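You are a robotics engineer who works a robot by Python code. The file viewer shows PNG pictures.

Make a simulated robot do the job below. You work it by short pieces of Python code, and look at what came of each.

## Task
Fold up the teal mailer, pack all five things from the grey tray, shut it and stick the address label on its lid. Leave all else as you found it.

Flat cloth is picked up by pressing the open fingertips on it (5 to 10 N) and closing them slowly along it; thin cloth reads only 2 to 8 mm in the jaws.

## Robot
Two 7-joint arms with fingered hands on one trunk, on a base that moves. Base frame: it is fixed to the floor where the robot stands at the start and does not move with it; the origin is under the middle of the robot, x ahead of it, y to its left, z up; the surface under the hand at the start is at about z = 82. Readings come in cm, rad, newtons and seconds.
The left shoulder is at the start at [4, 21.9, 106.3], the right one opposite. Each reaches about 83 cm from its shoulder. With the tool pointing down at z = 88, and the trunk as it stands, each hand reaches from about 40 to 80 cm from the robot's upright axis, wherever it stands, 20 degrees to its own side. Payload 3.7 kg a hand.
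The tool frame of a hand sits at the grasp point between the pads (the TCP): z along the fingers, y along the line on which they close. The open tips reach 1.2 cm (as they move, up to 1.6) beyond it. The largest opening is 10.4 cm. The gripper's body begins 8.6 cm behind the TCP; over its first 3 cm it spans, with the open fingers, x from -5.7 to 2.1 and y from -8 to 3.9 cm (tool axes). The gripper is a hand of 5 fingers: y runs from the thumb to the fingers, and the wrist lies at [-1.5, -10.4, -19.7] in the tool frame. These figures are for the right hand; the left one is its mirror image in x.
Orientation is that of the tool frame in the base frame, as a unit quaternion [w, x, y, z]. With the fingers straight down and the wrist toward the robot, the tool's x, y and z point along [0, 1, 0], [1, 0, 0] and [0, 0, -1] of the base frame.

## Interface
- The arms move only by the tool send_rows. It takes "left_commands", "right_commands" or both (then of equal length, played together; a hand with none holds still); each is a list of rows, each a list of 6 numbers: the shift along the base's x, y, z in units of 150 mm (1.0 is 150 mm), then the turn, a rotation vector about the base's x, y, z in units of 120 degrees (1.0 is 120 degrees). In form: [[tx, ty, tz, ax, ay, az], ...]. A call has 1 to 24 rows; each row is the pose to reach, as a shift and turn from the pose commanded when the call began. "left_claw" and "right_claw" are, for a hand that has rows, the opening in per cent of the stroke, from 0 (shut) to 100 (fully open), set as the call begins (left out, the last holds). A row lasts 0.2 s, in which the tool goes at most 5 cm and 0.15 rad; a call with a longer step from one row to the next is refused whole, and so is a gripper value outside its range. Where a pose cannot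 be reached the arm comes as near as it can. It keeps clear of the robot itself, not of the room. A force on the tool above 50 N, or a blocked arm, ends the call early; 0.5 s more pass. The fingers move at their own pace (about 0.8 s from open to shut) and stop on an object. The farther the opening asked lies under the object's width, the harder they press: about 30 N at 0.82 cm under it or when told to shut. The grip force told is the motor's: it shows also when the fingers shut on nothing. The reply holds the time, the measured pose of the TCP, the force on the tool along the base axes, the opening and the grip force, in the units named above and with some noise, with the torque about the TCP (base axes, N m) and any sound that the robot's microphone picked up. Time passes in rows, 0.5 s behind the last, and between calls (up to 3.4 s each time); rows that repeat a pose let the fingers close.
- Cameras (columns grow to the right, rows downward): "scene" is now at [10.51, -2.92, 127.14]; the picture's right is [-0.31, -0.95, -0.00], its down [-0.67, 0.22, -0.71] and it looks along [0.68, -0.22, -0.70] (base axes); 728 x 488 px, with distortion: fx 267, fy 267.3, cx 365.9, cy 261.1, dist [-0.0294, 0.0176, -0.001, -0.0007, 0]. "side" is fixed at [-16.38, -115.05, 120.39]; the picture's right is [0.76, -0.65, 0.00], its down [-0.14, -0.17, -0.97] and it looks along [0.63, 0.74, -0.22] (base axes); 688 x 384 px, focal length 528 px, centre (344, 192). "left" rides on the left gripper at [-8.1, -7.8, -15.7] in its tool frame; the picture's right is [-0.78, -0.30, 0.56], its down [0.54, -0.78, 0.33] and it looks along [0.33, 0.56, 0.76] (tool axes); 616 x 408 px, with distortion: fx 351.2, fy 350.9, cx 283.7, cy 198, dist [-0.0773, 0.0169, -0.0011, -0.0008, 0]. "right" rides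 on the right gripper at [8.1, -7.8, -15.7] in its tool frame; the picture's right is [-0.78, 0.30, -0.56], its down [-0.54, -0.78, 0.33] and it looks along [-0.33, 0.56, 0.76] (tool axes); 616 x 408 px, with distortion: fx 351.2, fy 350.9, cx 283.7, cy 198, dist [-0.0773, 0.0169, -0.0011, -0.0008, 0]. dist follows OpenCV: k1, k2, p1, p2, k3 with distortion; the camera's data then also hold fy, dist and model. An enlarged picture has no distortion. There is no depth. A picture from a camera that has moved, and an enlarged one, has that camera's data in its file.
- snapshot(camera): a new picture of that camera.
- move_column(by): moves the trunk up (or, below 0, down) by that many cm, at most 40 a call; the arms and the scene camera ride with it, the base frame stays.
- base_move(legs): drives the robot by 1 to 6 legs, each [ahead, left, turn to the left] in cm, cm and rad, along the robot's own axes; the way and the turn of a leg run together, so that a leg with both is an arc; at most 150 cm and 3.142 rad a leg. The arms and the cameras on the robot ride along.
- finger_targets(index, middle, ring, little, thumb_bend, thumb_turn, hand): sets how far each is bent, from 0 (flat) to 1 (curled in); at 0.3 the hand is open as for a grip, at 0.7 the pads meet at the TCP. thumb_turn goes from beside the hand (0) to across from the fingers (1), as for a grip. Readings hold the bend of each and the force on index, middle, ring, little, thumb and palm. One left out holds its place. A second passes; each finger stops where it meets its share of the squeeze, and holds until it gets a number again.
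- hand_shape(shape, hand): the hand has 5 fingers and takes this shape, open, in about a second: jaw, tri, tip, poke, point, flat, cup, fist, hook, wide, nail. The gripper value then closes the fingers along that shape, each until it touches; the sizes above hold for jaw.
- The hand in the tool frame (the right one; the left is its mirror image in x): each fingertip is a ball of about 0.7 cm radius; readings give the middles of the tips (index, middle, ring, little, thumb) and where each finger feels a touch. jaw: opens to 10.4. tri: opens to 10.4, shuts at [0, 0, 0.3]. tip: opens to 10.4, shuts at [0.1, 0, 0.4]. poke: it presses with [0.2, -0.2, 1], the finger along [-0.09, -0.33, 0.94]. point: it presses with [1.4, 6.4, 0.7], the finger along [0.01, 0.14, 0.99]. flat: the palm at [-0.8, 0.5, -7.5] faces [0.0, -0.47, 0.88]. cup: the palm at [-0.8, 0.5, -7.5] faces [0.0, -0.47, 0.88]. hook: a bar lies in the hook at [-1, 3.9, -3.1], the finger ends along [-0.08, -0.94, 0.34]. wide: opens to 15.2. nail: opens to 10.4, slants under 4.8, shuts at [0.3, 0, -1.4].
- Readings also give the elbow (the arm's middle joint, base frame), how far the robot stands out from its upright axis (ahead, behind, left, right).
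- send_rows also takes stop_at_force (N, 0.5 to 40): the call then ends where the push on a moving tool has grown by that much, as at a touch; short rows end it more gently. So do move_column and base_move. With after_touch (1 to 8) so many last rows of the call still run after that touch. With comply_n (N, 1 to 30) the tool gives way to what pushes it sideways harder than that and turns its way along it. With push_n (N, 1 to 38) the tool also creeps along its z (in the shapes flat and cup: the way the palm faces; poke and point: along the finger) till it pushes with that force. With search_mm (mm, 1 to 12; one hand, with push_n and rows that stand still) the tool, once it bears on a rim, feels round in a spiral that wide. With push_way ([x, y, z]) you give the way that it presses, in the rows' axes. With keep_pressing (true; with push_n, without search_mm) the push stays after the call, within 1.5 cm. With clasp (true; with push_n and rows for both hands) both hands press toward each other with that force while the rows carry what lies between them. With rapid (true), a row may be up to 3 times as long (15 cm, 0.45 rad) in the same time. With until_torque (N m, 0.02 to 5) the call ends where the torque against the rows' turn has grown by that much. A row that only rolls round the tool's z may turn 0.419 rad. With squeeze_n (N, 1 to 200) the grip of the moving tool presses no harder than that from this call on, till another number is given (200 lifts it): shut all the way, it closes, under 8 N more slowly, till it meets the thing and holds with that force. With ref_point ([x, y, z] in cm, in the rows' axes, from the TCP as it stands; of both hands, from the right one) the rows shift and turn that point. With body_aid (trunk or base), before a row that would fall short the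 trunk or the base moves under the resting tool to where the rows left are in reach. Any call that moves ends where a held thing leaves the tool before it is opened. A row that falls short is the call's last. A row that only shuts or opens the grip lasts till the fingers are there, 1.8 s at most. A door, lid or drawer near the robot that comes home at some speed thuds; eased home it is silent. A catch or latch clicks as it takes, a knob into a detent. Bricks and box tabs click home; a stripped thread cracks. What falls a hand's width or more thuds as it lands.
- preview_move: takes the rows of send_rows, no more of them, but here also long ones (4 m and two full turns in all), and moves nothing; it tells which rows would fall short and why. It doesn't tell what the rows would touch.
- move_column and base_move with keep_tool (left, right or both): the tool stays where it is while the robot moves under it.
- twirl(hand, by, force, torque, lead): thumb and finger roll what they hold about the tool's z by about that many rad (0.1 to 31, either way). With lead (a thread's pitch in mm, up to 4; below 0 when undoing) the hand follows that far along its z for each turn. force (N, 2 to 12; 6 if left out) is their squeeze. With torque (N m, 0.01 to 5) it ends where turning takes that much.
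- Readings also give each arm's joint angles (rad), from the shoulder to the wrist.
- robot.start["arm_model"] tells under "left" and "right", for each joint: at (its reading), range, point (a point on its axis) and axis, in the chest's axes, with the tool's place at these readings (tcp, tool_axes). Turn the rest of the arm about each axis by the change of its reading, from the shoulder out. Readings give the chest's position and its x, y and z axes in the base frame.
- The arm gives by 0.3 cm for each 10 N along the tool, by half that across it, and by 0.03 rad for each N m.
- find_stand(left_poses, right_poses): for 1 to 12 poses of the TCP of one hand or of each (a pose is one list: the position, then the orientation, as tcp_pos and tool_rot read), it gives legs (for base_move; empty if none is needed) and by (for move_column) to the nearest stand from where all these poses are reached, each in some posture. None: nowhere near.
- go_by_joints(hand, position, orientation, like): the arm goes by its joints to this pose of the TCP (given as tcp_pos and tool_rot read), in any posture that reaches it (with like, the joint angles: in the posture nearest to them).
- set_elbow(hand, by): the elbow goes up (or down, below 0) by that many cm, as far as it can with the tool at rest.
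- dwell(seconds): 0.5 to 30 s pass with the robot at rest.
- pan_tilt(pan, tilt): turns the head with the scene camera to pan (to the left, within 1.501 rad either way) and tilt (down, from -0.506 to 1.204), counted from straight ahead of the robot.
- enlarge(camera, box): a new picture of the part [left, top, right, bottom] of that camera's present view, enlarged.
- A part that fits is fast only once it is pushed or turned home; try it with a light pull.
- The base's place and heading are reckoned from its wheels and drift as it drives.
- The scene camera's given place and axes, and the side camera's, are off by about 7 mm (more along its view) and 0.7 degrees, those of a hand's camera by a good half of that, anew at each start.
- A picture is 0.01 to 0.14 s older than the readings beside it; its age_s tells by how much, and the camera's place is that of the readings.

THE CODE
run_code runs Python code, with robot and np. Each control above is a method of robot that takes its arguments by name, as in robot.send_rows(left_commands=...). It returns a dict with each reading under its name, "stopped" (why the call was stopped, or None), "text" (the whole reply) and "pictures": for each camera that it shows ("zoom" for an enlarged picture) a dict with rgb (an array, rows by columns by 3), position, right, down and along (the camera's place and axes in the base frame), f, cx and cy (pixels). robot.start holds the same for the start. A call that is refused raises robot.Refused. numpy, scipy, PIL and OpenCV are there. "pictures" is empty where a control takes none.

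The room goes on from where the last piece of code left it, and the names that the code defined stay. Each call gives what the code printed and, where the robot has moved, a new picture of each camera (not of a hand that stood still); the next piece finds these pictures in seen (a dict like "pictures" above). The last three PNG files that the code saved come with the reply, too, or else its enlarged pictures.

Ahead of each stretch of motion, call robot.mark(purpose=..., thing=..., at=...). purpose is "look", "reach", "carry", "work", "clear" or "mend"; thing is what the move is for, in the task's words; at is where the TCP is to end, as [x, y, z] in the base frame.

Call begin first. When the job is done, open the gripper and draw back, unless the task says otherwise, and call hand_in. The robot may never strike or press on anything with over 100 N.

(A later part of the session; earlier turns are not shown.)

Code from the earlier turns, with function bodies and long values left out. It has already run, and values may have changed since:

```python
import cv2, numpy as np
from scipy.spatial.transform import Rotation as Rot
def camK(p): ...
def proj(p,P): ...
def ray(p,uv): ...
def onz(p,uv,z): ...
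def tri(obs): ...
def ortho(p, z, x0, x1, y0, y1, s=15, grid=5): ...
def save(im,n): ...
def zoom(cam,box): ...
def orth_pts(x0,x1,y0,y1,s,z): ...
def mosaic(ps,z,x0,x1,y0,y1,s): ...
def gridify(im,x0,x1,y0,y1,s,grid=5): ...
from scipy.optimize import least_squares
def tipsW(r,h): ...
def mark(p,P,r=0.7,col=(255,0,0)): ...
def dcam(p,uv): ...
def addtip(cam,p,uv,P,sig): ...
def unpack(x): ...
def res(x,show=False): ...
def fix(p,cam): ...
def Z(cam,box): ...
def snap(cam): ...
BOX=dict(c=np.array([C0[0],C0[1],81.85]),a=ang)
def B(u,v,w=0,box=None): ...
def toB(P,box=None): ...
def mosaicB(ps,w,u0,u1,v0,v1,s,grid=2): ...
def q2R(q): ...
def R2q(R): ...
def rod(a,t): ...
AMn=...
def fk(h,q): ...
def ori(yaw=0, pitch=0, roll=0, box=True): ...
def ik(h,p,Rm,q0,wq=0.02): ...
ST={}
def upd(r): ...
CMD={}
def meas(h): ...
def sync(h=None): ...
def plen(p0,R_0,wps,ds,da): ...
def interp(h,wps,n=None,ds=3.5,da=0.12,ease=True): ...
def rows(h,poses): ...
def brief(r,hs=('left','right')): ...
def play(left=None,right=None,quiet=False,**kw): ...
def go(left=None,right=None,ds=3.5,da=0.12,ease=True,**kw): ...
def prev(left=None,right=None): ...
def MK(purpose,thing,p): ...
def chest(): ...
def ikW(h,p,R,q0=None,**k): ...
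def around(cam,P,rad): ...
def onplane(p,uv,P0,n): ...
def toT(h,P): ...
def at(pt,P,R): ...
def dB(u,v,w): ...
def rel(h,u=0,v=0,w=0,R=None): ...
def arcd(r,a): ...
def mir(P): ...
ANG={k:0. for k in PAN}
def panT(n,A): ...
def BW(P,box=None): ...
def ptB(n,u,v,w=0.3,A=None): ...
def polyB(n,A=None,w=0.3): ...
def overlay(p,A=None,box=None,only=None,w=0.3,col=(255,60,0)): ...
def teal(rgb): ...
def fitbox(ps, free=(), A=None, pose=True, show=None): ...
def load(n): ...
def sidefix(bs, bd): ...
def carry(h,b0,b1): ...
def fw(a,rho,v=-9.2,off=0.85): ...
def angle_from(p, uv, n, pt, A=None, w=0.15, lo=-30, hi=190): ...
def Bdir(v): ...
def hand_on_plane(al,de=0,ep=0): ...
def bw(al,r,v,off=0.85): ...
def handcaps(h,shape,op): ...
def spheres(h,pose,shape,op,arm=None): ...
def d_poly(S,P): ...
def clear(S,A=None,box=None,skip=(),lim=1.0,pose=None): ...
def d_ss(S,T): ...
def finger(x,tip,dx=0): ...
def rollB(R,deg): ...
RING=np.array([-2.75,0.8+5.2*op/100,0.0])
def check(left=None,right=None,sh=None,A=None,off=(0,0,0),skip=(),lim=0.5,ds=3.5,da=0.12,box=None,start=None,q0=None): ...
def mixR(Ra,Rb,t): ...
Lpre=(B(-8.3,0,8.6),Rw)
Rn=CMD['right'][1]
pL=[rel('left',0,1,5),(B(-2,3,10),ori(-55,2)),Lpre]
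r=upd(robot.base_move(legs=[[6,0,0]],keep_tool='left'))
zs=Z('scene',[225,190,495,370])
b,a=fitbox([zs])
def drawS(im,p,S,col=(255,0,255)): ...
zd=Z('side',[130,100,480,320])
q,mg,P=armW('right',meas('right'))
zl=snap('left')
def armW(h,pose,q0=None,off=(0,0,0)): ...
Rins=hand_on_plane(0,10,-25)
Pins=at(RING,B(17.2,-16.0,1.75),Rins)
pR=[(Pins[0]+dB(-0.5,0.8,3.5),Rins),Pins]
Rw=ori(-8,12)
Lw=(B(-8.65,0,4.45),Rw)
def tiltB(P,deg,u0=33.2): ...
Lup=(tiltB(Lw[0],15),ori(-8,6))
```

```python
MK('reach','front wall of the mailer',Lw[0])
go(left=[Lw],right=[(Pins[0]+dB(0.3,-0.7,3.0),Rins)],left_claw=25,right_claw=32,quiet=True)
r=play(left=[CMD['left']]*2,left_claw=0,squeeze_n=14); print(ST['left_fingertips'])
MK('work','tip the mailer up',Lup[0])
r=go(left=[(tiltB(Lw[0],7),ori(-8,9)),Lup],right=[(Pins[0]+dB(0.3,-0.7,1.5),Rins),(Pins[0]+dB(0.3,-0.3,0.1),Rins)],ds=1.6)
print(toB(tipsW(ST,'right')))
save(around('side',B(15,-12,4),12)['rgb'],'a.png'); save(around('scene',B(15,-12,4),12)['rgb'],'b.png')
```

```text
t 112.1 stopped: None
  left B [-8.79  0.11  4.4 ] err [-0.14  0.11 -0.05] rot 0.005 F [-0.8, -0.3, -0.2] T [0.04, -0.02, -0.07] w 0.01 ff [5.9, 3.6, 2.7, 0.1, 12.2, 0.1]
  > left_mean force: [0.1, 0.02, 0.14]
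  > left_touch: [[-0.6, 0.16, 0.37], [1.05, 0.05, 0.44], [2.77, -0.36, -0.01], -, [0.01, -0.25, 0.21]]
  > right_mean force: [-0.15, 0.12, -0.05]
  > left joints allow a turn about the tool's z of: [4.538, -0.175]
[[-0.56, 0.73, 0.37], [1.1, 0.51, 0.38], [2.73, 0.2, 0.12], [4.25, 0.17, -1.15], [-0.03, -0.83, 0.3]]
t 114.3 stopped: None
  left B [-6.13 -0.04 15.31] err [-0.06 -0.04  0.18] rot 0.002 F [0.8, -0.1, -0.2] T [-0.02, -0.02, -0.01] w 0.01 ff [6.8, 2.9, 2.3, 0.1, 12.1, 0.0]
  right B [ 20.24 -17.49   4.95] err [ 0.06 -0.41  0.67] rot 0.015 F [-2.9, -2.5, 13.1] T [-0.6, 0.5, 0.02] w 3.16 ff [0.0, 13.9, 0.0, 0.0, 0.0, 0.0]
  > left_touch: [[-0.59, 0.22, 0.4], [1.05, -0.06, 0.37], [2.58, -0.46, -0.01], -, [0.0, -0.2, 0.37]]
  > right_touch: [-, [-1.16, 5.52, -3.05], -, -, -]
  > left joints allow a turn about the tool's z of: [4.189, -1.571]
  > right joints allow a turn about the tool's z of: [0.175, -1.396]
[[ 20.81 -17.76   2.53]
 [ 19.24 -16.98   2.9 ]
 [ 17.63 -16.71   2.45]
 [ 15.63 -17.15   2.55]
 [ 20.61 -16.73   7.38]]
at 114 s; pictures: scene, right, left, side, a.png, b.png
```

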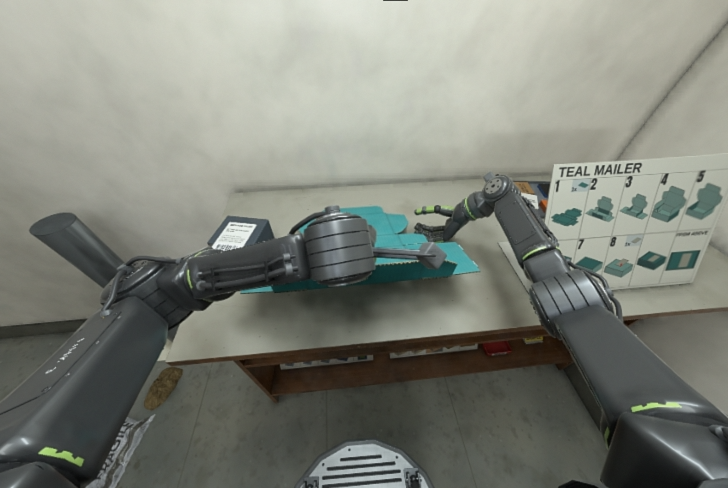

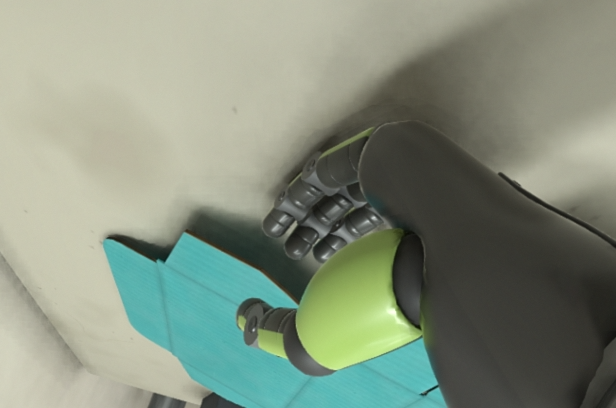

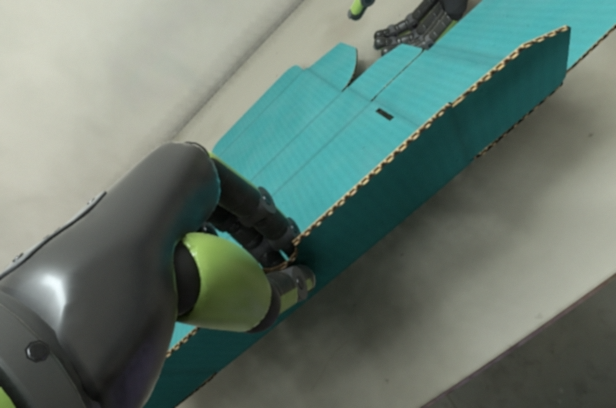

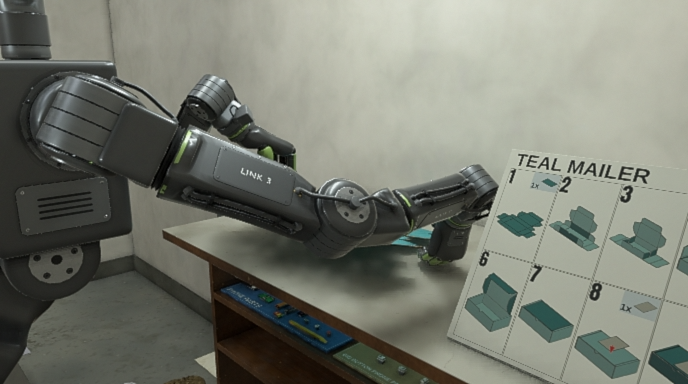

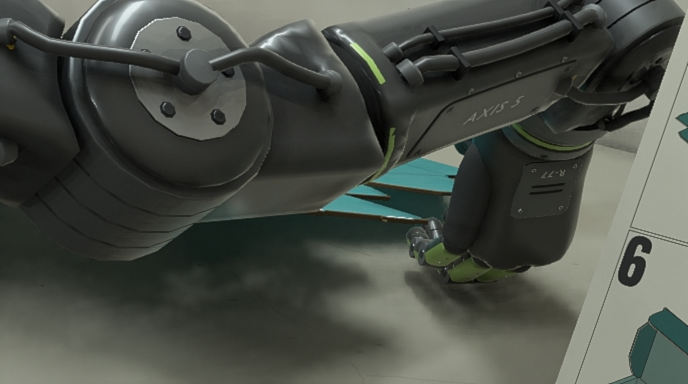

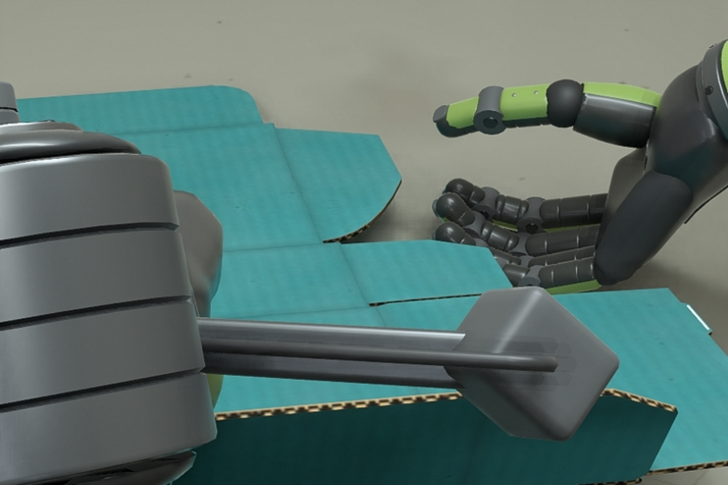

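```python
zs=around('scene',B(15,-12,4),12); zr=snap('right'); zl=snap('left')
for nm,o in dict(dustfar=[(zs,(378,135)),(zr,(186,232)),(zl,(339,43))],dustnear=[(zs,(402,180)),(zl,(357,50))],lidcorner=[(zs,(273,123)),(zr,(159,261))],root=[(zs,(325,242)),(zl,(345,89))],ear=[(zs,(490,246)),(zl,(404,43))]).items():
    X,e=tri(o); print(nm,toB(X),e)
print(ST['right_fingertips'])
```

```text
dustfar [ 25.59 -14.36   2.5 ] [0.13, 0.19, 0.13]
dustnear [ 22.19 -15.15   2.05] [0.09, 0.09]
lidcorner [27.78 -9.01  2.01] [0.15, 0.15]
root [ 17.34 -10.42   2.52] [0.06, 0.06]
ear [ 16.64 -18.71   2.28] [0.02, 0.02]
[[0.63, 2.38, 0.45], [-1.12, 2.0, 0.42], [-2.7, 2.52, 0.08], [-4.32, 2.66, -1.17], [0.02, -2.55, 0.37]]
at 114 s; pictures: 188_zoom.png
```

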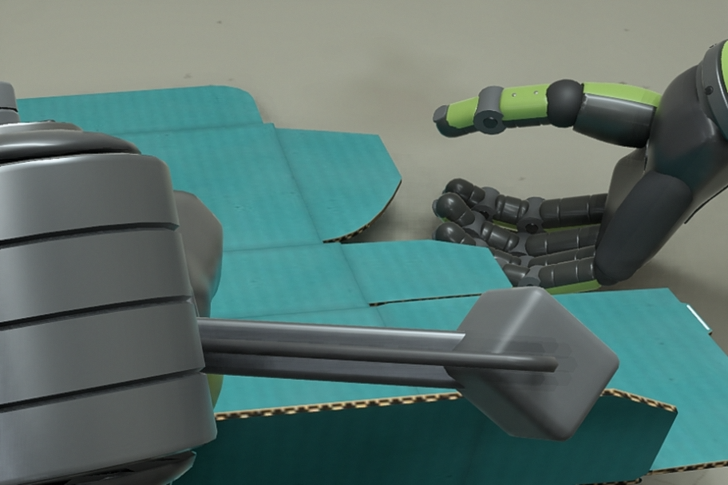

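```python
def finger(x,tip,dx=0):
    M=np.array([x+dx,3.0,-7.3]); tip=np.array(tip,float); y=tip[1]; s=tip[2]-0.35
    P=np.array([x+dx*.5,np.interp(y,[0.7,2.4,5.9],[4.0,4.6,4.7]),-3.1+s*0.6]); D=P+(tip-P)*0.6+[0,np.interp(y,[0.7,5.9],[0.3,0]),0.15]
    return [(M,P,0.9),(P,D,0.8),(D,tip,0.72)]
CMD['right']=(CMD['right'][0],CMD['right'][1])
RING=np.array([-2.72,2.5,0.05])
R1=hand_on_plane(0,21,-22)
pR=[at(RING,B(16.9,-15.9,2.1),R1),at(RING,B(16.8,-13,2.1),R1),at(RING,B(16.8,-10.2,2.3),hand_on_plane(0,19,-20))]
for p_ in pR: S=spheres('right',p_,'jaw',32); print(round((S[:,2]-S[:,3]).min()-81.85,2))
Lup2=(tiltB(Lw[0],17.5),ori(-8,5))
MK('reach','lid of the mailer',pR[-1][0])
go(left=[Lup2,Lup2,Lup2],right=pR,ds=1.5,da=0.08)
save(snap('right')['rgb'],'a.png')
```

```text
0.37
0.37
0.44
t 116.4 stopped: None
  left B [-5.48 -0.05 16.79] err [-0.1  -0.05 -0.04] rot 0.002 F [0.5, 0.6, -0.4] T [0.01, -0.01, 0.05] w 0.01 ff [8.0, 2.0, 2.2, 0.1, 12.2, 0.1]
  right B [ 19.56 -10.62   4.75] err [-0.06 -0.21  0.07] rot 0.004 F [-0.2, -0.4, 0.1] T [0.02, -0.04, 0.01] w 3.32 ff [0.1, 0.0, 0.0, 0.0, 0.0, 0.3]
  > left_touch: [[-0.74, 0.26, 0.41], [1.06, -0.05, 0.36], [2.63, -0.6, -0.02], -, [0.11, -0.19, 0.25]]
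  > left joints allow a turn about the tool's z of: [4.189, -1.92]
  > right joints allow a turn about the tool's z of: [0.175, -1.396]
at 116 s; pictures: scene, right, left, side, a.png
```

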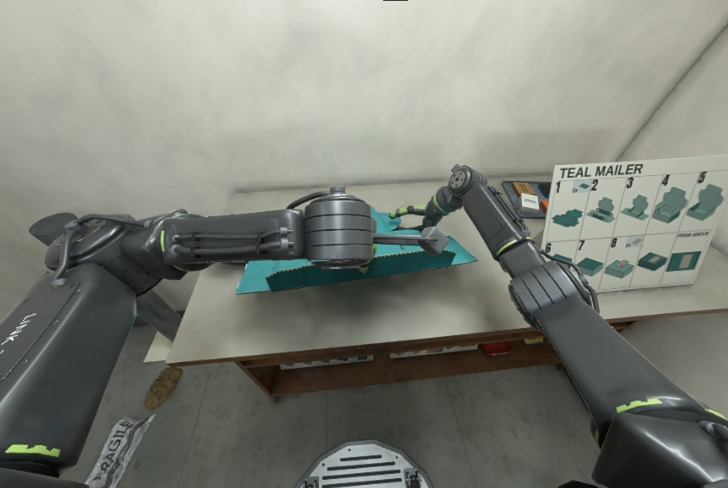

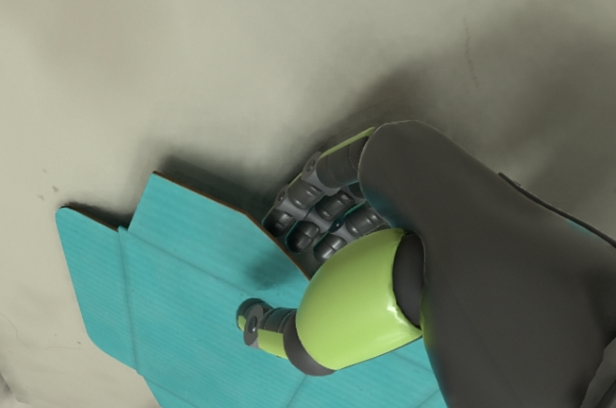

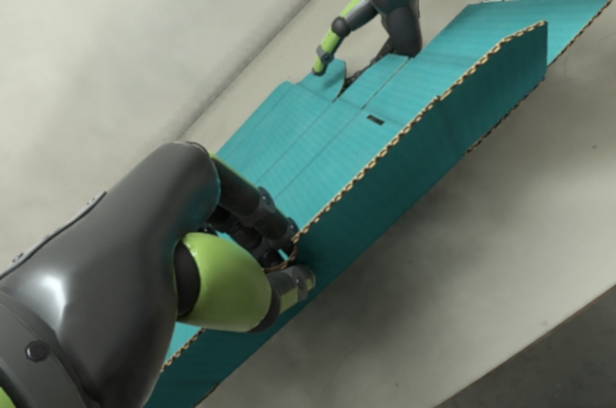

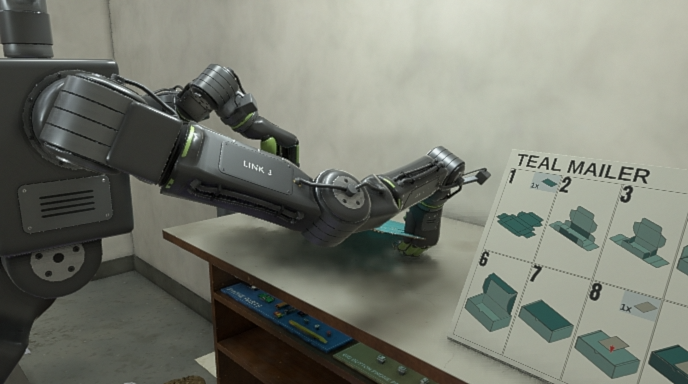

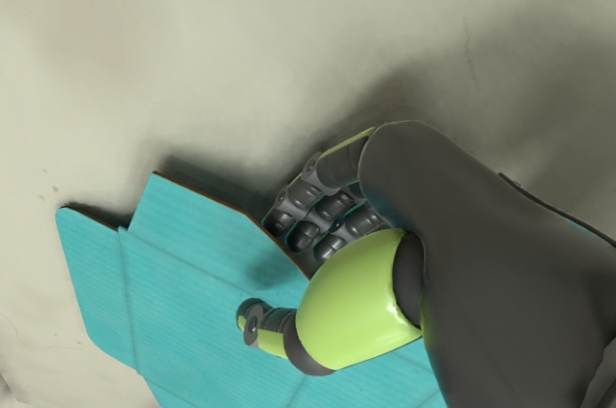

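```python
zr=snap('right'); zl=Z('left',[260,0,470,140]); zs=around('scene',B(15,-12,4),12)
save(zl['rgb'],'a.png'); save(zs['rgb'],'b.png')
```

```text
at 116 s; pictures: a.png, b.png
```

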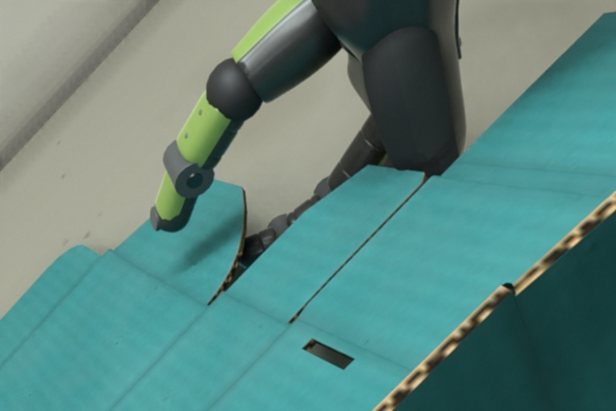

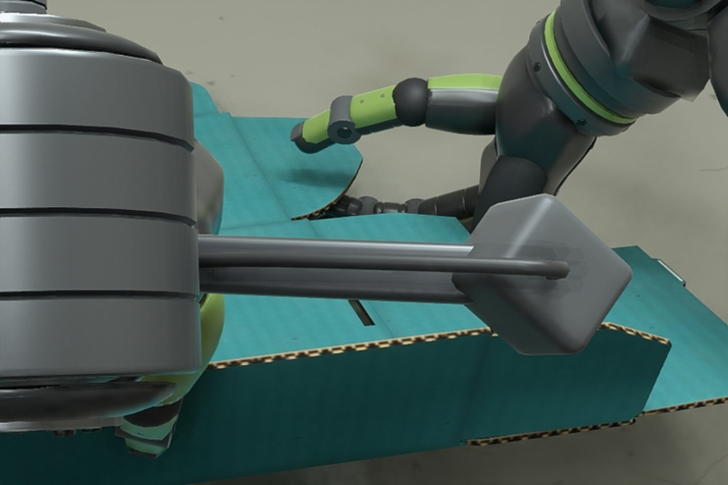

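```python
def fit6(obs,A=None,free=(),x0=None,verbose=True,planar=False):
    A=dict(ANG if A is None else A)
    def pts(x):
        a=dict(A); a.update({k:A[k]+v for k,v in zip(free,x[6:])})
        y=np.array(x[:6])*([1,1,0,0,0,1] if planar else 1)
        Rr=Rot.from_rotvec(np.radians(y[3:6])); return a,Rr,y[:3]
    def f(x):
        a,Rr,t=pts(x); o=[]
        for p,uv,n,q in obs:
            P=BW(Rr.apply(ptB(n,q[0],q[1],q[2] if len(q)>2 else 0.3,a))+t)[0]; c,v=ray(p,uv); o+=list(np.cross(P-c,v[0]))
        return np.r_[o,1e-4*x[:6],0.002*x[6:]]
    s=least_squares(f,np.zeros(6+len(free)) if x0 is None else x0,loss='soft_l1',f_scale=0.15); a,Rr,t=pts(s.x)
    if verbose: print('t',t,'rot',s.x[3:6],{k:round(float(a[k]),1) for k in free},'res',np.linalg.norm(s.fun[:3*len(obs)].reshape(-1,3),axis=1))
    return a,Rr,t
obs=[(zr,(153,171),'dR',(24.97,-15.62)),(zr,(246,214),'dR',(19.5,-15.62)),(zr,(119,229),'lid',(27.45,-10.25)),
(zl,(243,187),'dR',(19.5,-15.62)),(zl,(209,303),'lid',(13.6,-10.2)),(zl,(290,321),'base',(7.3,-11.1)),(zl,(369,166),'ebR',(11.7,-17.78)),(zl,(329,353),'base',(3.8,-10.7)),(zl,(108,252),'lid',(27.45,-10.25)),
(zs,(363,158),'dR',(19.5,-15.62)),(zs,(292,218),'lid',(13.6,-10.2)),(zs,(637,246),'iR',(6.58,-24.45))]
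a,Rr,t=fit6(obs,free=['back'])
print('tips in blank frame',Rr.inv().apply(toB(tipsW(ST,'right'))-t))
print('wall pinch',Rr.inv().apply(toB(tipsW(ST,'left'))-t))
```

```text
t [1.19 0.44 9.87] rot [-0.45 19.78  6.97] {'back': 3.4} res [0.08 0.2  0.23 0.15 0.19 0.09 0.18 0.07 0.21 0.03 0.11 0.06]
tips in blank frame [[ 18.77 -13.89  -1.05]
 [ 17.36 -13.18  -1.65]
 [ 15.82 -12.73  -2.15]
 [ 13.84 -13.09  -2.56]
 [ 17.33 -12.18   3.38]]
wall pinch [[-7.96 -0.33  4.17]
 [-7.77  1.41  4.17]
 [-7.99  3.03  4.43]
 [-7.9   4.51  5.69]
 [-9.14  0.49  3.7 ]]
at 116 s; pictures: none, as the robot has not moved
```

```python
R2=hand_on_plane(4,15,-15)
pR=[at(RING,B(18.2,-10.2,2.4),hand_on_plane(0,19,-17)),at(RING,B(18.4,-10.3,2.8),R2),at(RING,B(18.3,-10.3,3.0),R2)]
pL=[(tiltB(Lw[0],14),ori(-10,6)),(tiltB(Lw[0],7)+dB(0.3,0,0),ori(-15,8)),(B(-7.85,-0.3,4.6),ori(-16,9))]
MK('carry','teal mailer',pL[-1][0])
go(left=pL,right=pR,ds=1.5,da=0.08)
zr=snap('right'); zl=snap('left'); zs=Z('scene',[235,180,485,347])
save(zs['rgb'],'a.png')
```

```text
t 119.6 stopped: None
  left B [-7.81 -0.35  4.57] err [ 0.04 -0.05 -0.03] rot 0.003 F [0.2, -0.3, -0.8] T [-0.01, -0.04, -0.05] w 0.01 ff [7.0, 1.7, 3.2, 0.0, 12.1, 0.1]
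  right B [ 20.92 -10.34   5.66] err [0.02 0.08 0.04] rot 0.004 F [0.0, 0.3, -0.4] T [0.02, -0.02, -0.01] w 3.16 ff [0.0, 0.2, 0.1, 0.2, 0.0, 0.0]
  > left_touch: [[-0.71, 0.16, 0.49], [0.95, -0.07, 0.56], [2.7, -0.44, 0.04], -, [0.19, -0.29, 0.19]]
  > left joints allow a turn about the tool's z of: [1.222, -1.396]
  > right joints allow a turn about the tool's z of: [0.0, -1.396]
at 120 s; pictures: scene, right, left, side, a.png
```

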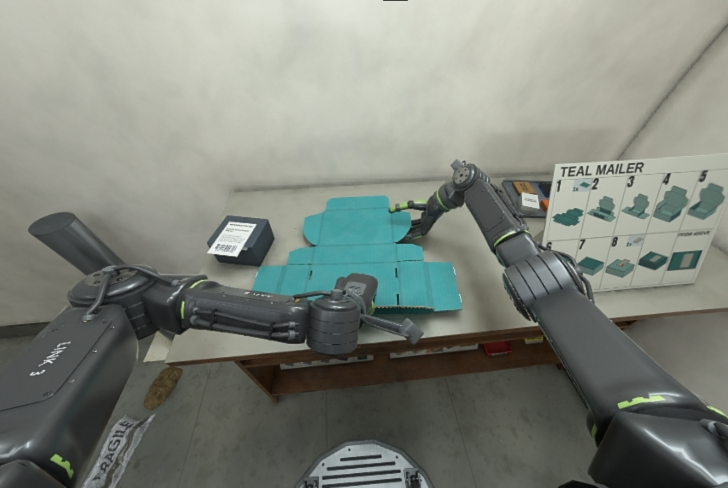

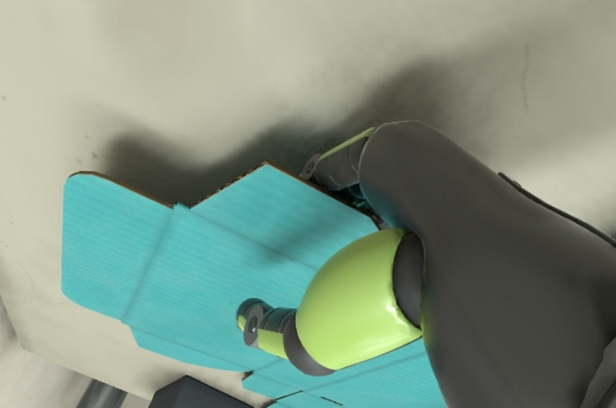

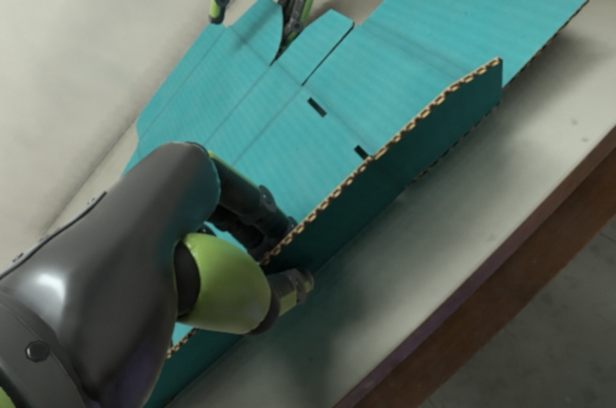

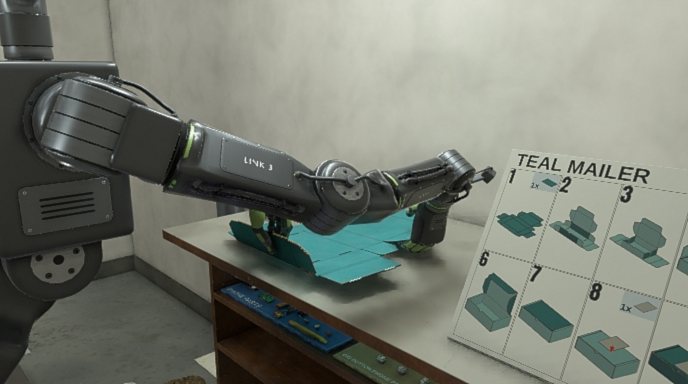

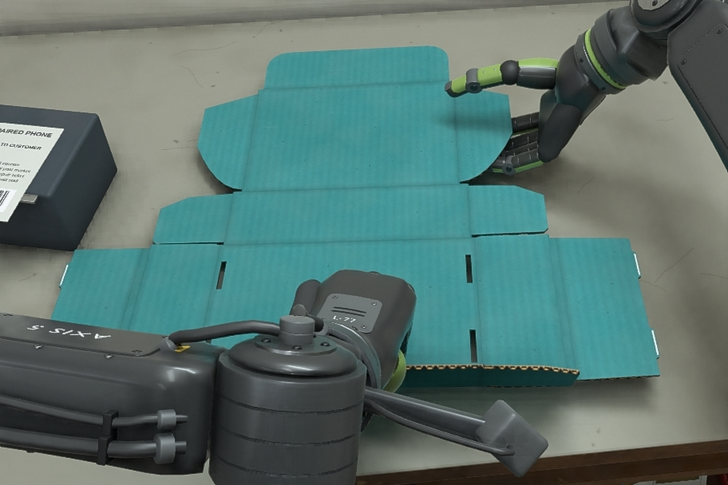

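```python
Lhold=(B(-2.4,0.3,2.6),rollB(ori(-88),24))
pL=[(B(-7.7,0,8.3),ori(-22,6)),(B(-5,1,9.5),mixR(ori(-16,9),Lhold[1],0.6)),(B(-3.2,0.5,6),Lhold[1]),Lhold]
check(pL,None,sh={'left':('jaw',100),'right':('jaw',32)},A=dict(ANG,front=80),lim=0.8); prev(left=pL)
for al in (110,120,130): print(al,clear(spheres('left',(Lhold[0]-[0,0,1.4],Lhold[1]),'jaw',100),dict(ANG,back=al),skip=['base'],pose=Lhold))
```

```text
rows 14 margins {'left': 0.31, 'right': 0.51} {('left', 'card'): (34.4, 12), ('left', 'table'): (1.4, 13), 'LR': (12.0, 0)}
every row is in reach
left fingertips at the last pose, as now bent (base frame): [[43.7, -31.6, 83.9], [45.2, -31.4, 84.6], [46.6, -30.8, 85.7], [47.5, -31.0, 87.4], [44.3, -30.1, 84.3]]
110 {'card': 34.4, 'table': 0.0}
120 {'lid': (0.9, (3.0, 2.0, -7.0)), 'tuck': (-0.4, (1.0, -10.0, -18.0)), 'card': 34.4, 'table': 0.0}
130 {'lid': (-2.3, (1.0, -7.0, -14.0)), 'tuck': (-3.5, (1.0, -10.0, -18.0)), 'dL': (-0.3, (1.0, -7.0, -14.0)), 'card': 34.4, 'table': 0.0}
at 120 s; pictures: scene, side
```

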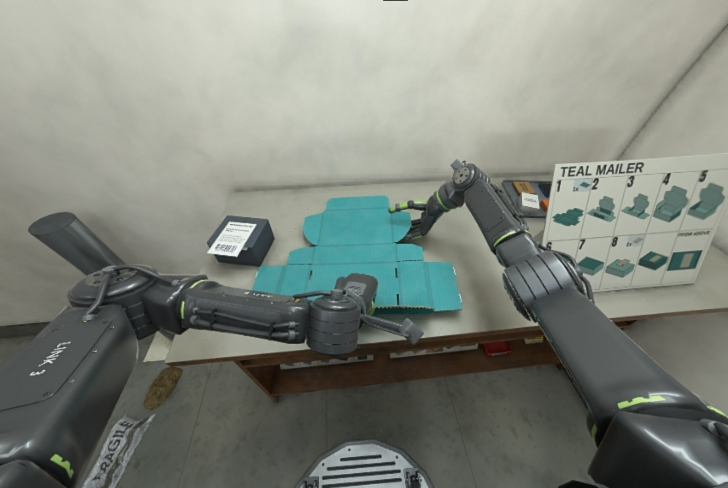

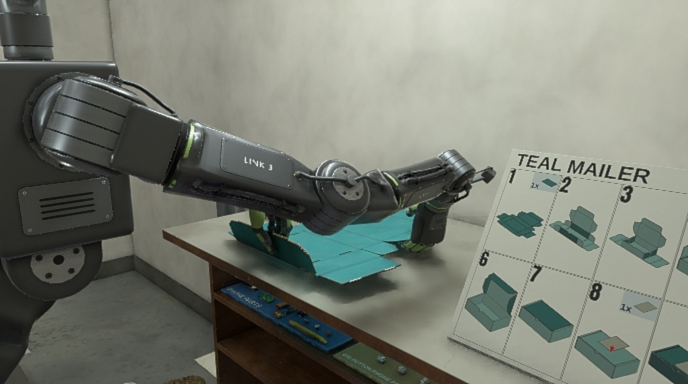

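```python
Lhold=(B(-2.2,0.3,2.4),rollB(ori(-88),30))
pL=[(B(-7.7,0,8.3),ori(-22,6)),(B(-5,1,9.5),mixR(ori(-16,9),Lhold[1],0.6)),(B(-3.2,0.5,6),Lhold[1]),Lhold]
MK('clear','front wall of the mailer',CMD['left'][0])
play(left=[CMD['left']],left_claw=35,squeeze_n=200,quiet=True)
MK('reach','base of the mailer',Lhold[0])
go(left=pL,left_claw=100,quiet=True)
MK('work','hold the mailer down',B(-2.2,0.3,1.1))
Lcmd=CMD['left']
r=play(left=[CMD['left']]*6,push_n=22,push_way=[0,0,-1],keep_pressing=True)
print(toB(tipsW(ST,'left')),ST['right_finger forces'],ST['right_ft_force'])
zs=Z('scene',[235,180,485,347]); save(zs['rgb'],'a.png')
```

```text
t 126.3 stopped: None
  left B [-2.25  0.17  1.28] err [-0.05 -0.13 -1.12] rot 0.013 F [-0.5, 1.1, 17.4] T [-0.01, 0.01, 0.25] w 10.18 ff [8.9, 0.1, 0.0, 0.0, 8.5, 0.1]
  > left_mean force: [-1.34, 2.0, 10.91]
  > left_still pressing with: 22
  > left_touch: [[-0.77, 6.43, 0.72], -, -, -, [-0.19, -6.45, 0.56]]
  > right_mean force: [-0.42, -0.48, -2.78]
  > right_touch: [-, -, -, [-4.38, 2.28, -1.23], -]
  > left joints allow a turn about the tool's z of: [0.349, -2.443]
[[-2.25 -5.83  1.12]
 [-0.96 -5.71  1.7 ]
 [ 0.38 -5.67  2.88]
 [ 0.69 -5.32  5.23]
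 [-2.2   6.29  1.14]] [0.1, 0.0, 0.0, 3.7, 0.1, 0.0] [-1.0, -0.5, -4.4]
at 126 s; pictures: scene, left, side, a.png
```

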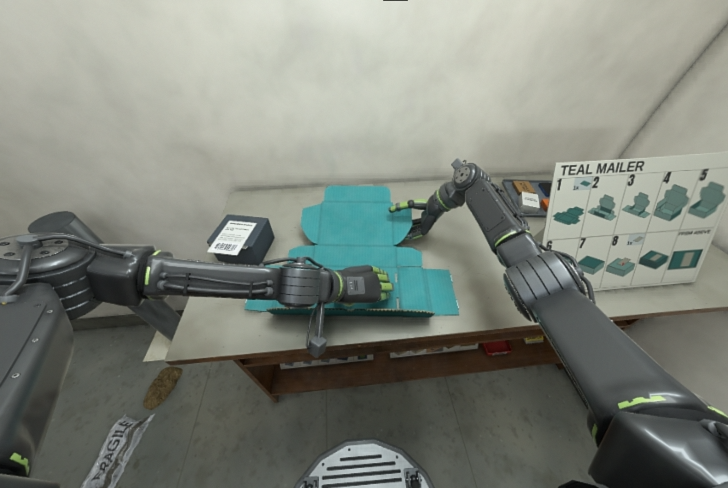

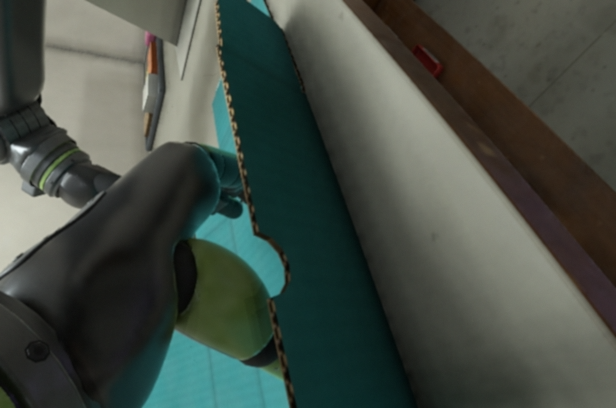

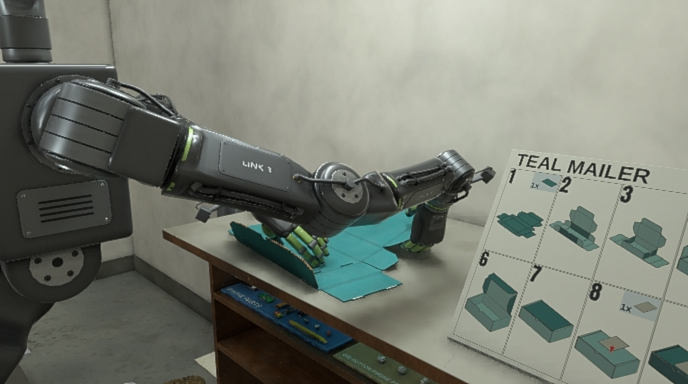

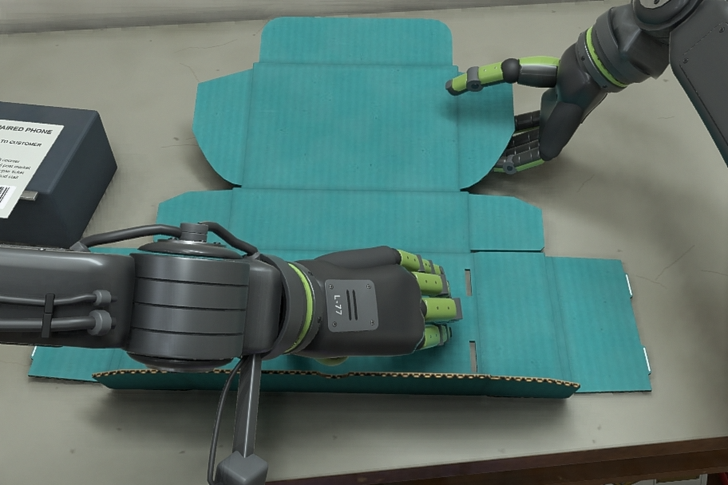

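```python
def setbox(a,Rr,t):
    c=B(t[0],t[1],0); BOX['a']+=Rr.as_rotvec()[2]; BOX['c']=c; ANG.update(a); print(BOX['c'],np.degrees(BOX['a']))
obs=[(zs,(468,283),'base',(3.8,-10.7)),(zs,(621,259),'iR',(6.58,-24.45)),(zs,(651,389),'iR',(-6.58,-24.45)),(zs,(28,375),'iL',(-6.58,24.45)),
(zs,(542,208),'ebR',(11.7,-17.78)),(zs,(160,204),'ebL',(11.7,17.78)),(zs,(254,64),'lid',(27.5,10.25)),(zs,(457,67),'lid',(27.5,-10.25)),(zs,(197,83),'dL',(24.97,15.62)),(zs,(241,187),'lid',(13.6,10.2)),(zs,(462,190),'lid',(13.6,-10.2))]
ANG['back']=18
a,Rr,t=fit6(obs,free=['back','lid'],planar=True); setbox(a,Rr,t)
print(toB(tipsW(ST,'right')))
LIT=np.array([-4.33,2.75,-1.17])
SL=spheres('left',meas('left'),'jaw',100); q=None
seqB=[(30,18,10,-14),(45,32,4,-9),(60,47,0,-3),(75,62,-2,4),(90,77,-3,10),(105,91,-4,17),(118,103,-4,23),(128,113,-4,27),(136,120,-4,30)]
for al,ah,de,ep in seqB:
    ps=at(LIT,bw(al,9.3,-11.6),hand_on_plane(ah,de,ep)); q,mg,P=armW('right',ps,q); S=spheres('right',ps,'jaw',32,P)
    A=dict(ANG,back=al,lid=0); print(al,mg,'wr',toB(P[5]),'el',toB(P[3]),clear(S,A,pose=ps,lim=0.5),'LR',d_ss(S,SL),'| L',clear(SL,A,skip=['base'],lim=0.3,pose=meas('left')))
```

```text
t [ 0.46  2.28 -0.  ] rot [-0.   -0.   -5.33] {'back': 17.0, 'lid': 1.2} res [0.1  0.12 0.04 0.32 0.11 0.11 0.04 0.07 0.16 0.12 0.27]
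[ 47.02 -28.93  81.85] -5.677454410025493
[[ 22.15 -10.88   3.25]
 [ 20.5  -10.7    3.08]
 [ 18.82 -10.76   2.99]
 [ 17.04 -11.79   3.07]
 [ 21.41  -9.68   8.02]]
30 0.81 wr [  9.57 -27.8   19.14] el [-18.3  -35.5   14.05] {'lid': (0.3, (-3.0, 2.0, 0.0)), 'dR': (-0.4, (-4.0, 2.0, -2.0)), 'card': 8.6, 'table': 1.7} LR 13.5 | L {'card': 34.3, 'table': 0.1}
45 0.85 wr [  6.71 -29.41  18.41] el [-20.86 -37.15  11.93] {'lid': (0.2, (-3.0, 2.0, -0.0)), 'dR': (-0.4, (-4.0, 2.0, -2.0)), 'card': 7.7, 'table': 3.6} LR 12.3 | L {'card': 34.3, 'table': 0.1}
60 0.88 wr [  4.15 -30.28  18.14] el [-23.03 -38.27  10.47] {'lid': (0.0, (-3.0, 2.0, -0.0)), 'dR': (-0.4, (-4.0, 2.0, -1.0)), 'card': 7.4, 'table': 5.6} LR 10.9 | L {'card': 34.3, 'table': 0.1}
75 0.92 wr [  1.26 -30.36  18.47] el [-25.14 -39.56   9.51] {'lid': (-0.1, (-3.0, 2.0, 0.0)), 'dR': (-0.4, (-4.0, 2.0, -1.0)), 'card': 8.5, 'table': 7.4} LR 9.4 | L {'card': 34.3, 'table': 0.1}
90 0.76 wr [ -2.51 -30.04  18.17] el [-27.98 -40.9    8.42] {'lid': (-0.2, (-3.0, 2.0, 0.0)), 'dR': (-0.3, (-4.0, 2.0, -2.0)), 'card': 10.6, 'table': 8.7} LR 6.9 | L {'card': 34.3, 'table': 0.1}
105 0.6 wr [ -6.44 -29.35  17.54] el [-30.93 -42.25   7.74] {'lid': (-0.2, (-3.0, 2.0, 0.0)), 'dR': (-0.3, (-4.0, 2.0, -2.0)), 'card': 13.2, 'table': 8.8} LR 3.8 | L {'card': 34.3, 'table': 0.1}
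118 0.48 wr [-10.32 -28.38  16.03] el [-34.12 -43.     6.99] {'lid': (-0.2, (-3.0, 2.0, -0.0)), 'dR': (-0.3, (-4.0, 2.0, -2.0)), 'card': 15.9, 'table': 8.2} LR 2.0 | L {'card': 34.3, 'table': 0.1}
128 0.42 wr [-13.26 -27.63  13.81] el [-36.93 -43.36   6.48] {'lid': (-0.2, (-3.0, 2.0, -0.0)), 'dR': (-0.3, (-4.0, 2.0, -1.0)), 'card': 17.7, 'table': 7.4} LR 1.4 | L {'lid': (-0.4, (4.0, 2.0, -8.0)), 'tuck': (-1.1, (1.0, -10.0, -20.0)), 'card': 34.3, 'table': 0.1}
136 0.39 wr [-15.31 -27.01  11.83] el [-38.9  -43.58   6.29] {'lid': (-0.2, (-3.0, 2.0, -0.0)), 'dR': (-0.3, (-4.0, 2.0, -1.0)), 'card': 18.8, 'table': 6.5} LR 0.9 | L {'lid': (-2.3, (1.0, -5.0, -13.0)), 'tuck': (-4.2, (1.0, -10.0, -20.0)), 'card': 34.3, 'table': 0.1}
at 126 s; pictures: none, as the robot has not moved
```

```python
seqB=[(24,11,12,-15),(34,21,8,-13),(45,32,4,-9),(60,47,0,-3),(75,61,-2,4),(90,74,-3,10),(104,86,-4,16)]
pR=[at(LIT,bw(al,9.4,-11.8),hand_on_plane(ah,de,ep)) for al,ah,de,ep in seqB]
MK('work','back wall of the mailer',pR[-1][0])
r=go(right=pR,ds=1.6,da=0.11)
print(ST['left_ft_force'],toB(tipsW(ST,'left')[[0,4]]))
ANG.update(back=102,lid=0)
zs=Z('scene',[215,150,505,343]); save(overlay(zs),'a.png'); zd=Z('side',[170,90,480,300]); save(overlay(zd),'b.png')
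```

```text
t 130.2 stopped: None
  right B [ 3.07 -9.65 13.8 ] err [-0.08  0.02  0.24] rot 0.008 F [2.6, 0.5, -1.4] T [0.01, -0.09, 0.02] w 3.15 ff [0.0, 0.0, 0.1, 1.7, 0.0, 0.0]
  > left_still pressing with: 22
  > left_touch: [[-1.09, 6.46, 0.73], -, -, -, [-0.36, -6.34, 0.58]]
  > right_touch: [-, -, -, [-4.57, 2.0, -1.07], -]
  > right joints allow a turn about the tool's z of: [2.793, -2.967]
[1.3, -0.4, 23.0] [[-1.96 -8.22  0.94]
 [-2.95  3.53  1.1 ]]
at 130 s; pictures: scene, right, side, a.png, b.png
```

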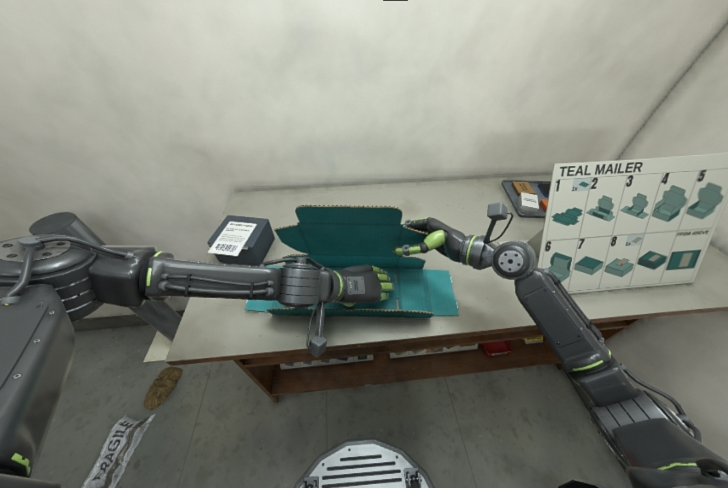

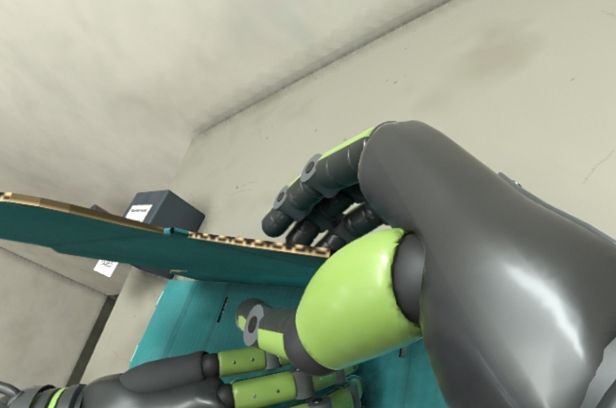

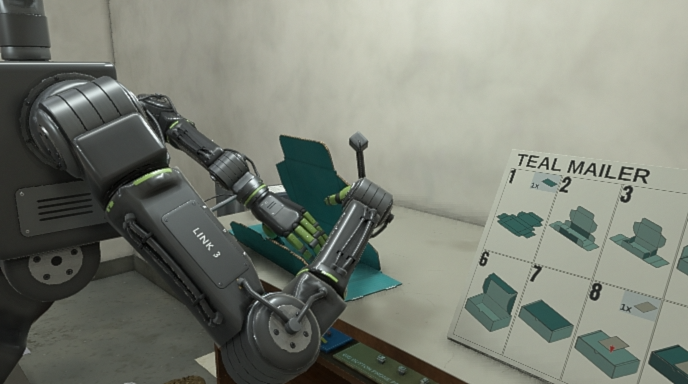

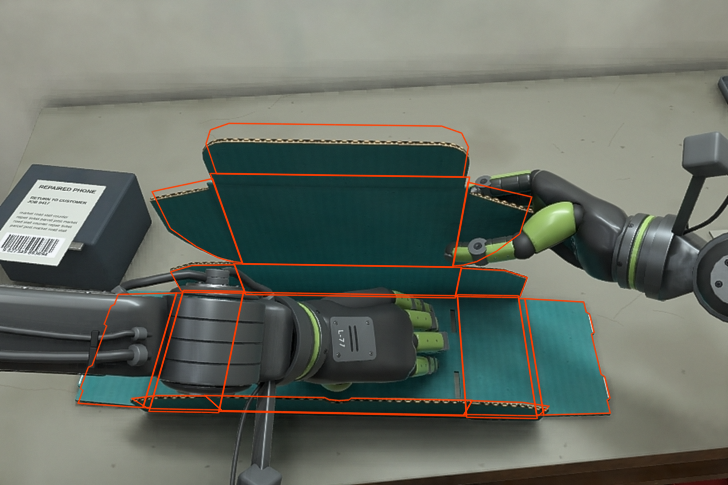

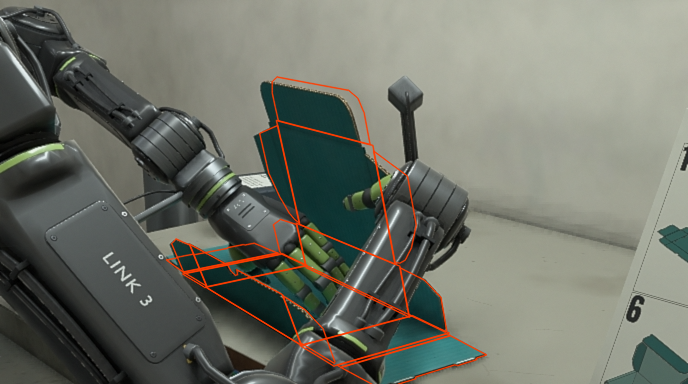

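```python
seqB=[(113,93,-4,20),(122,100,-4,23),(130,106,-4,26),(137,111,-4,28)]
pR=[at(LIT,bw(al,9.3,-11.8),hand_on_plane(ah,de,ep)) for al,ah,de,ep in seqB]
SL=spheres('left',meas('left'),'jaw',100); q=None
for p_ in pR:
    q,mg,P=armW('right',p_,q); print(mg,d_ss(spheres('right',p_,'jaw',32,P),SL))
MK('work','back wall of the mailer',pR[-1][0])
r=go(right=pR,ds=0.9,da=0.08,stop_at_force=7)
print(ST['left_ft_force'],toB(tipsW(ST,'left')[[0,4]]),toB(tipsW(ST,'right')))
ANG.update(back=133,lid=0)
zs=Z('scene',[215,150,505,343]); save(overlay(zs),'a.png'); zd=Z('side',[170,90,480,300]); save(overlay(zd),'b.png')
```

```text
0.55 2.9
0.48 2.1
0.42 1.6
0.4 1.2
t 133.5 stopped: stopped in row 9 (right hand): the force on the tool changed by as much as was asked; the commanded pose now lies on the row's line, as far along as the tool got
  right B [-1.93 -8.97 10.6 ] err [ 0.98 -0.06  1.36] rot 0.066 F [4.0, -1.4, 2.6] T [-0.04, -0.14, 0.02] w 2.83 ff [0.0, 2.5, 0.9, 1.1, 0.0, 0.1]
  > left_still pressing with: 22
  > left_touch: [[-0.98, 6.27, 0.7], -, -, -, [-0.31, -6.56, 0.68]]
  > right_touch: [-, [-1.33, 1.58, 0.46], [-2.91, 2.11, 0.13], [-4.3, 2.2, -1.14], -]
  > right joints allow a turn about the tool's z of: [2.443, -0.175]
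  > stopped in row 9 (right hand): the force on the tool changed by as much as was asked; the commanded pose now lies on the row's line, as far along as the tool got
[-0.2, 0.7, 22.5] [[-2.1  -8.2   1.09]
 [-3.06  3.48  1.07]] [[ -0.25  -8.28  11.56]
 [  0.36  -9.02  10.07]
 [  1.25 -10.03   9.  ]
 [  1.69 -11.72   8.27]
 [ -3.46  -8.8   10.16]]
at 135 s; pictures: scene, right, side, a.png, b.png
```

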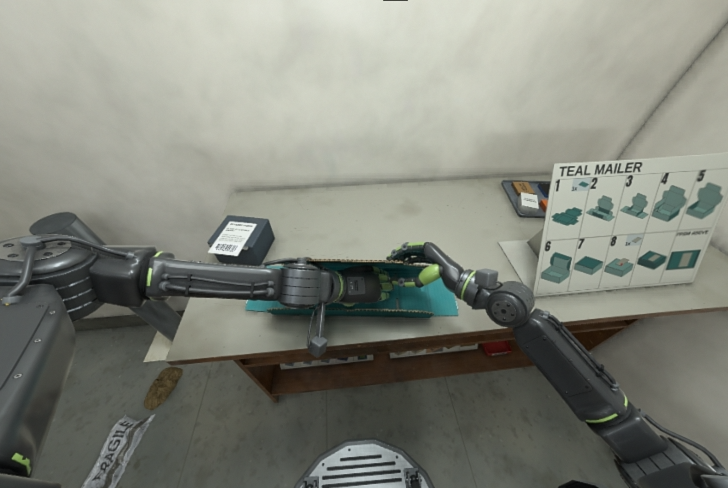

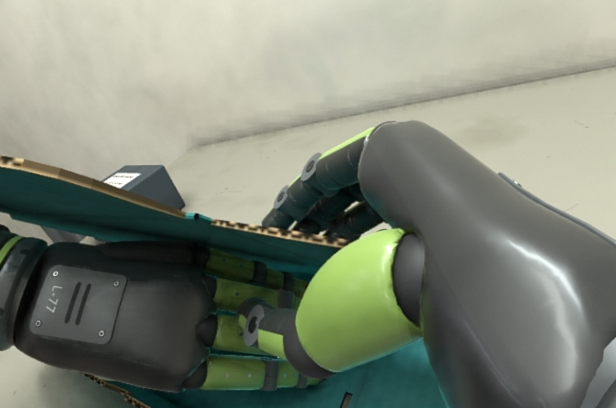

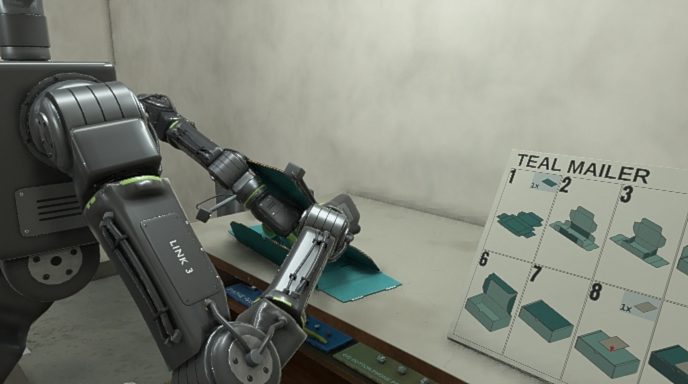

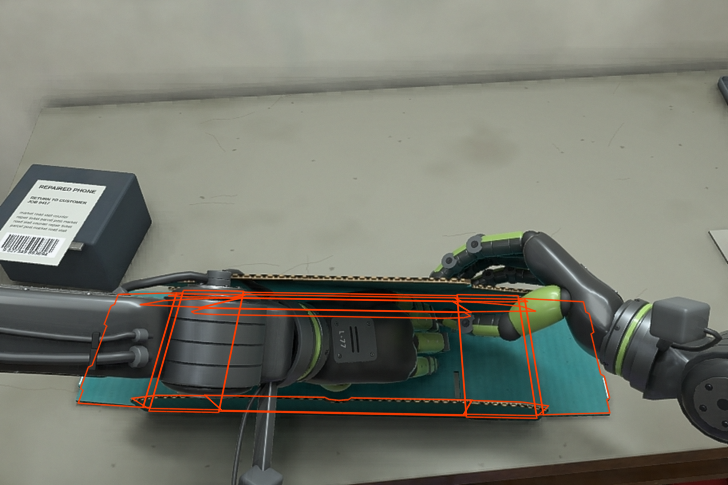

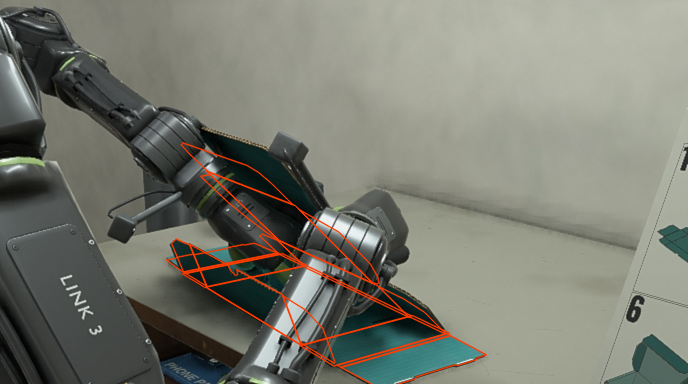

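```python
MK('work','back wall of the mailer',CMD['right'][0])
for i in range(3):
    r=upd(robot.dwell(seconds=2.5)); print(r['time_s'],r.get('right_mean force'),r['right_finger forces'],r.get('left_mean force'))
```

```text
137.7 [4.55, -0.36, 2.72] [0.0, 0.0, 4.1, 1.2, 0.0, 0.0] [-0.11, -0.22, 22.05]
140.2 [4.74, -0.04, 2.83] [0.0, 0.0, 4.3, 0.6, 0.0, 0.0] [-0.22, -0.66, 22.16]
142.7 [4.71, -0.26, 2.72] [0.0, 0.0, 4.4, 1.3, 0.0, 0.1] [-0.13, -0.69, 22.6]
at 143 s; pictures: scene, side
```

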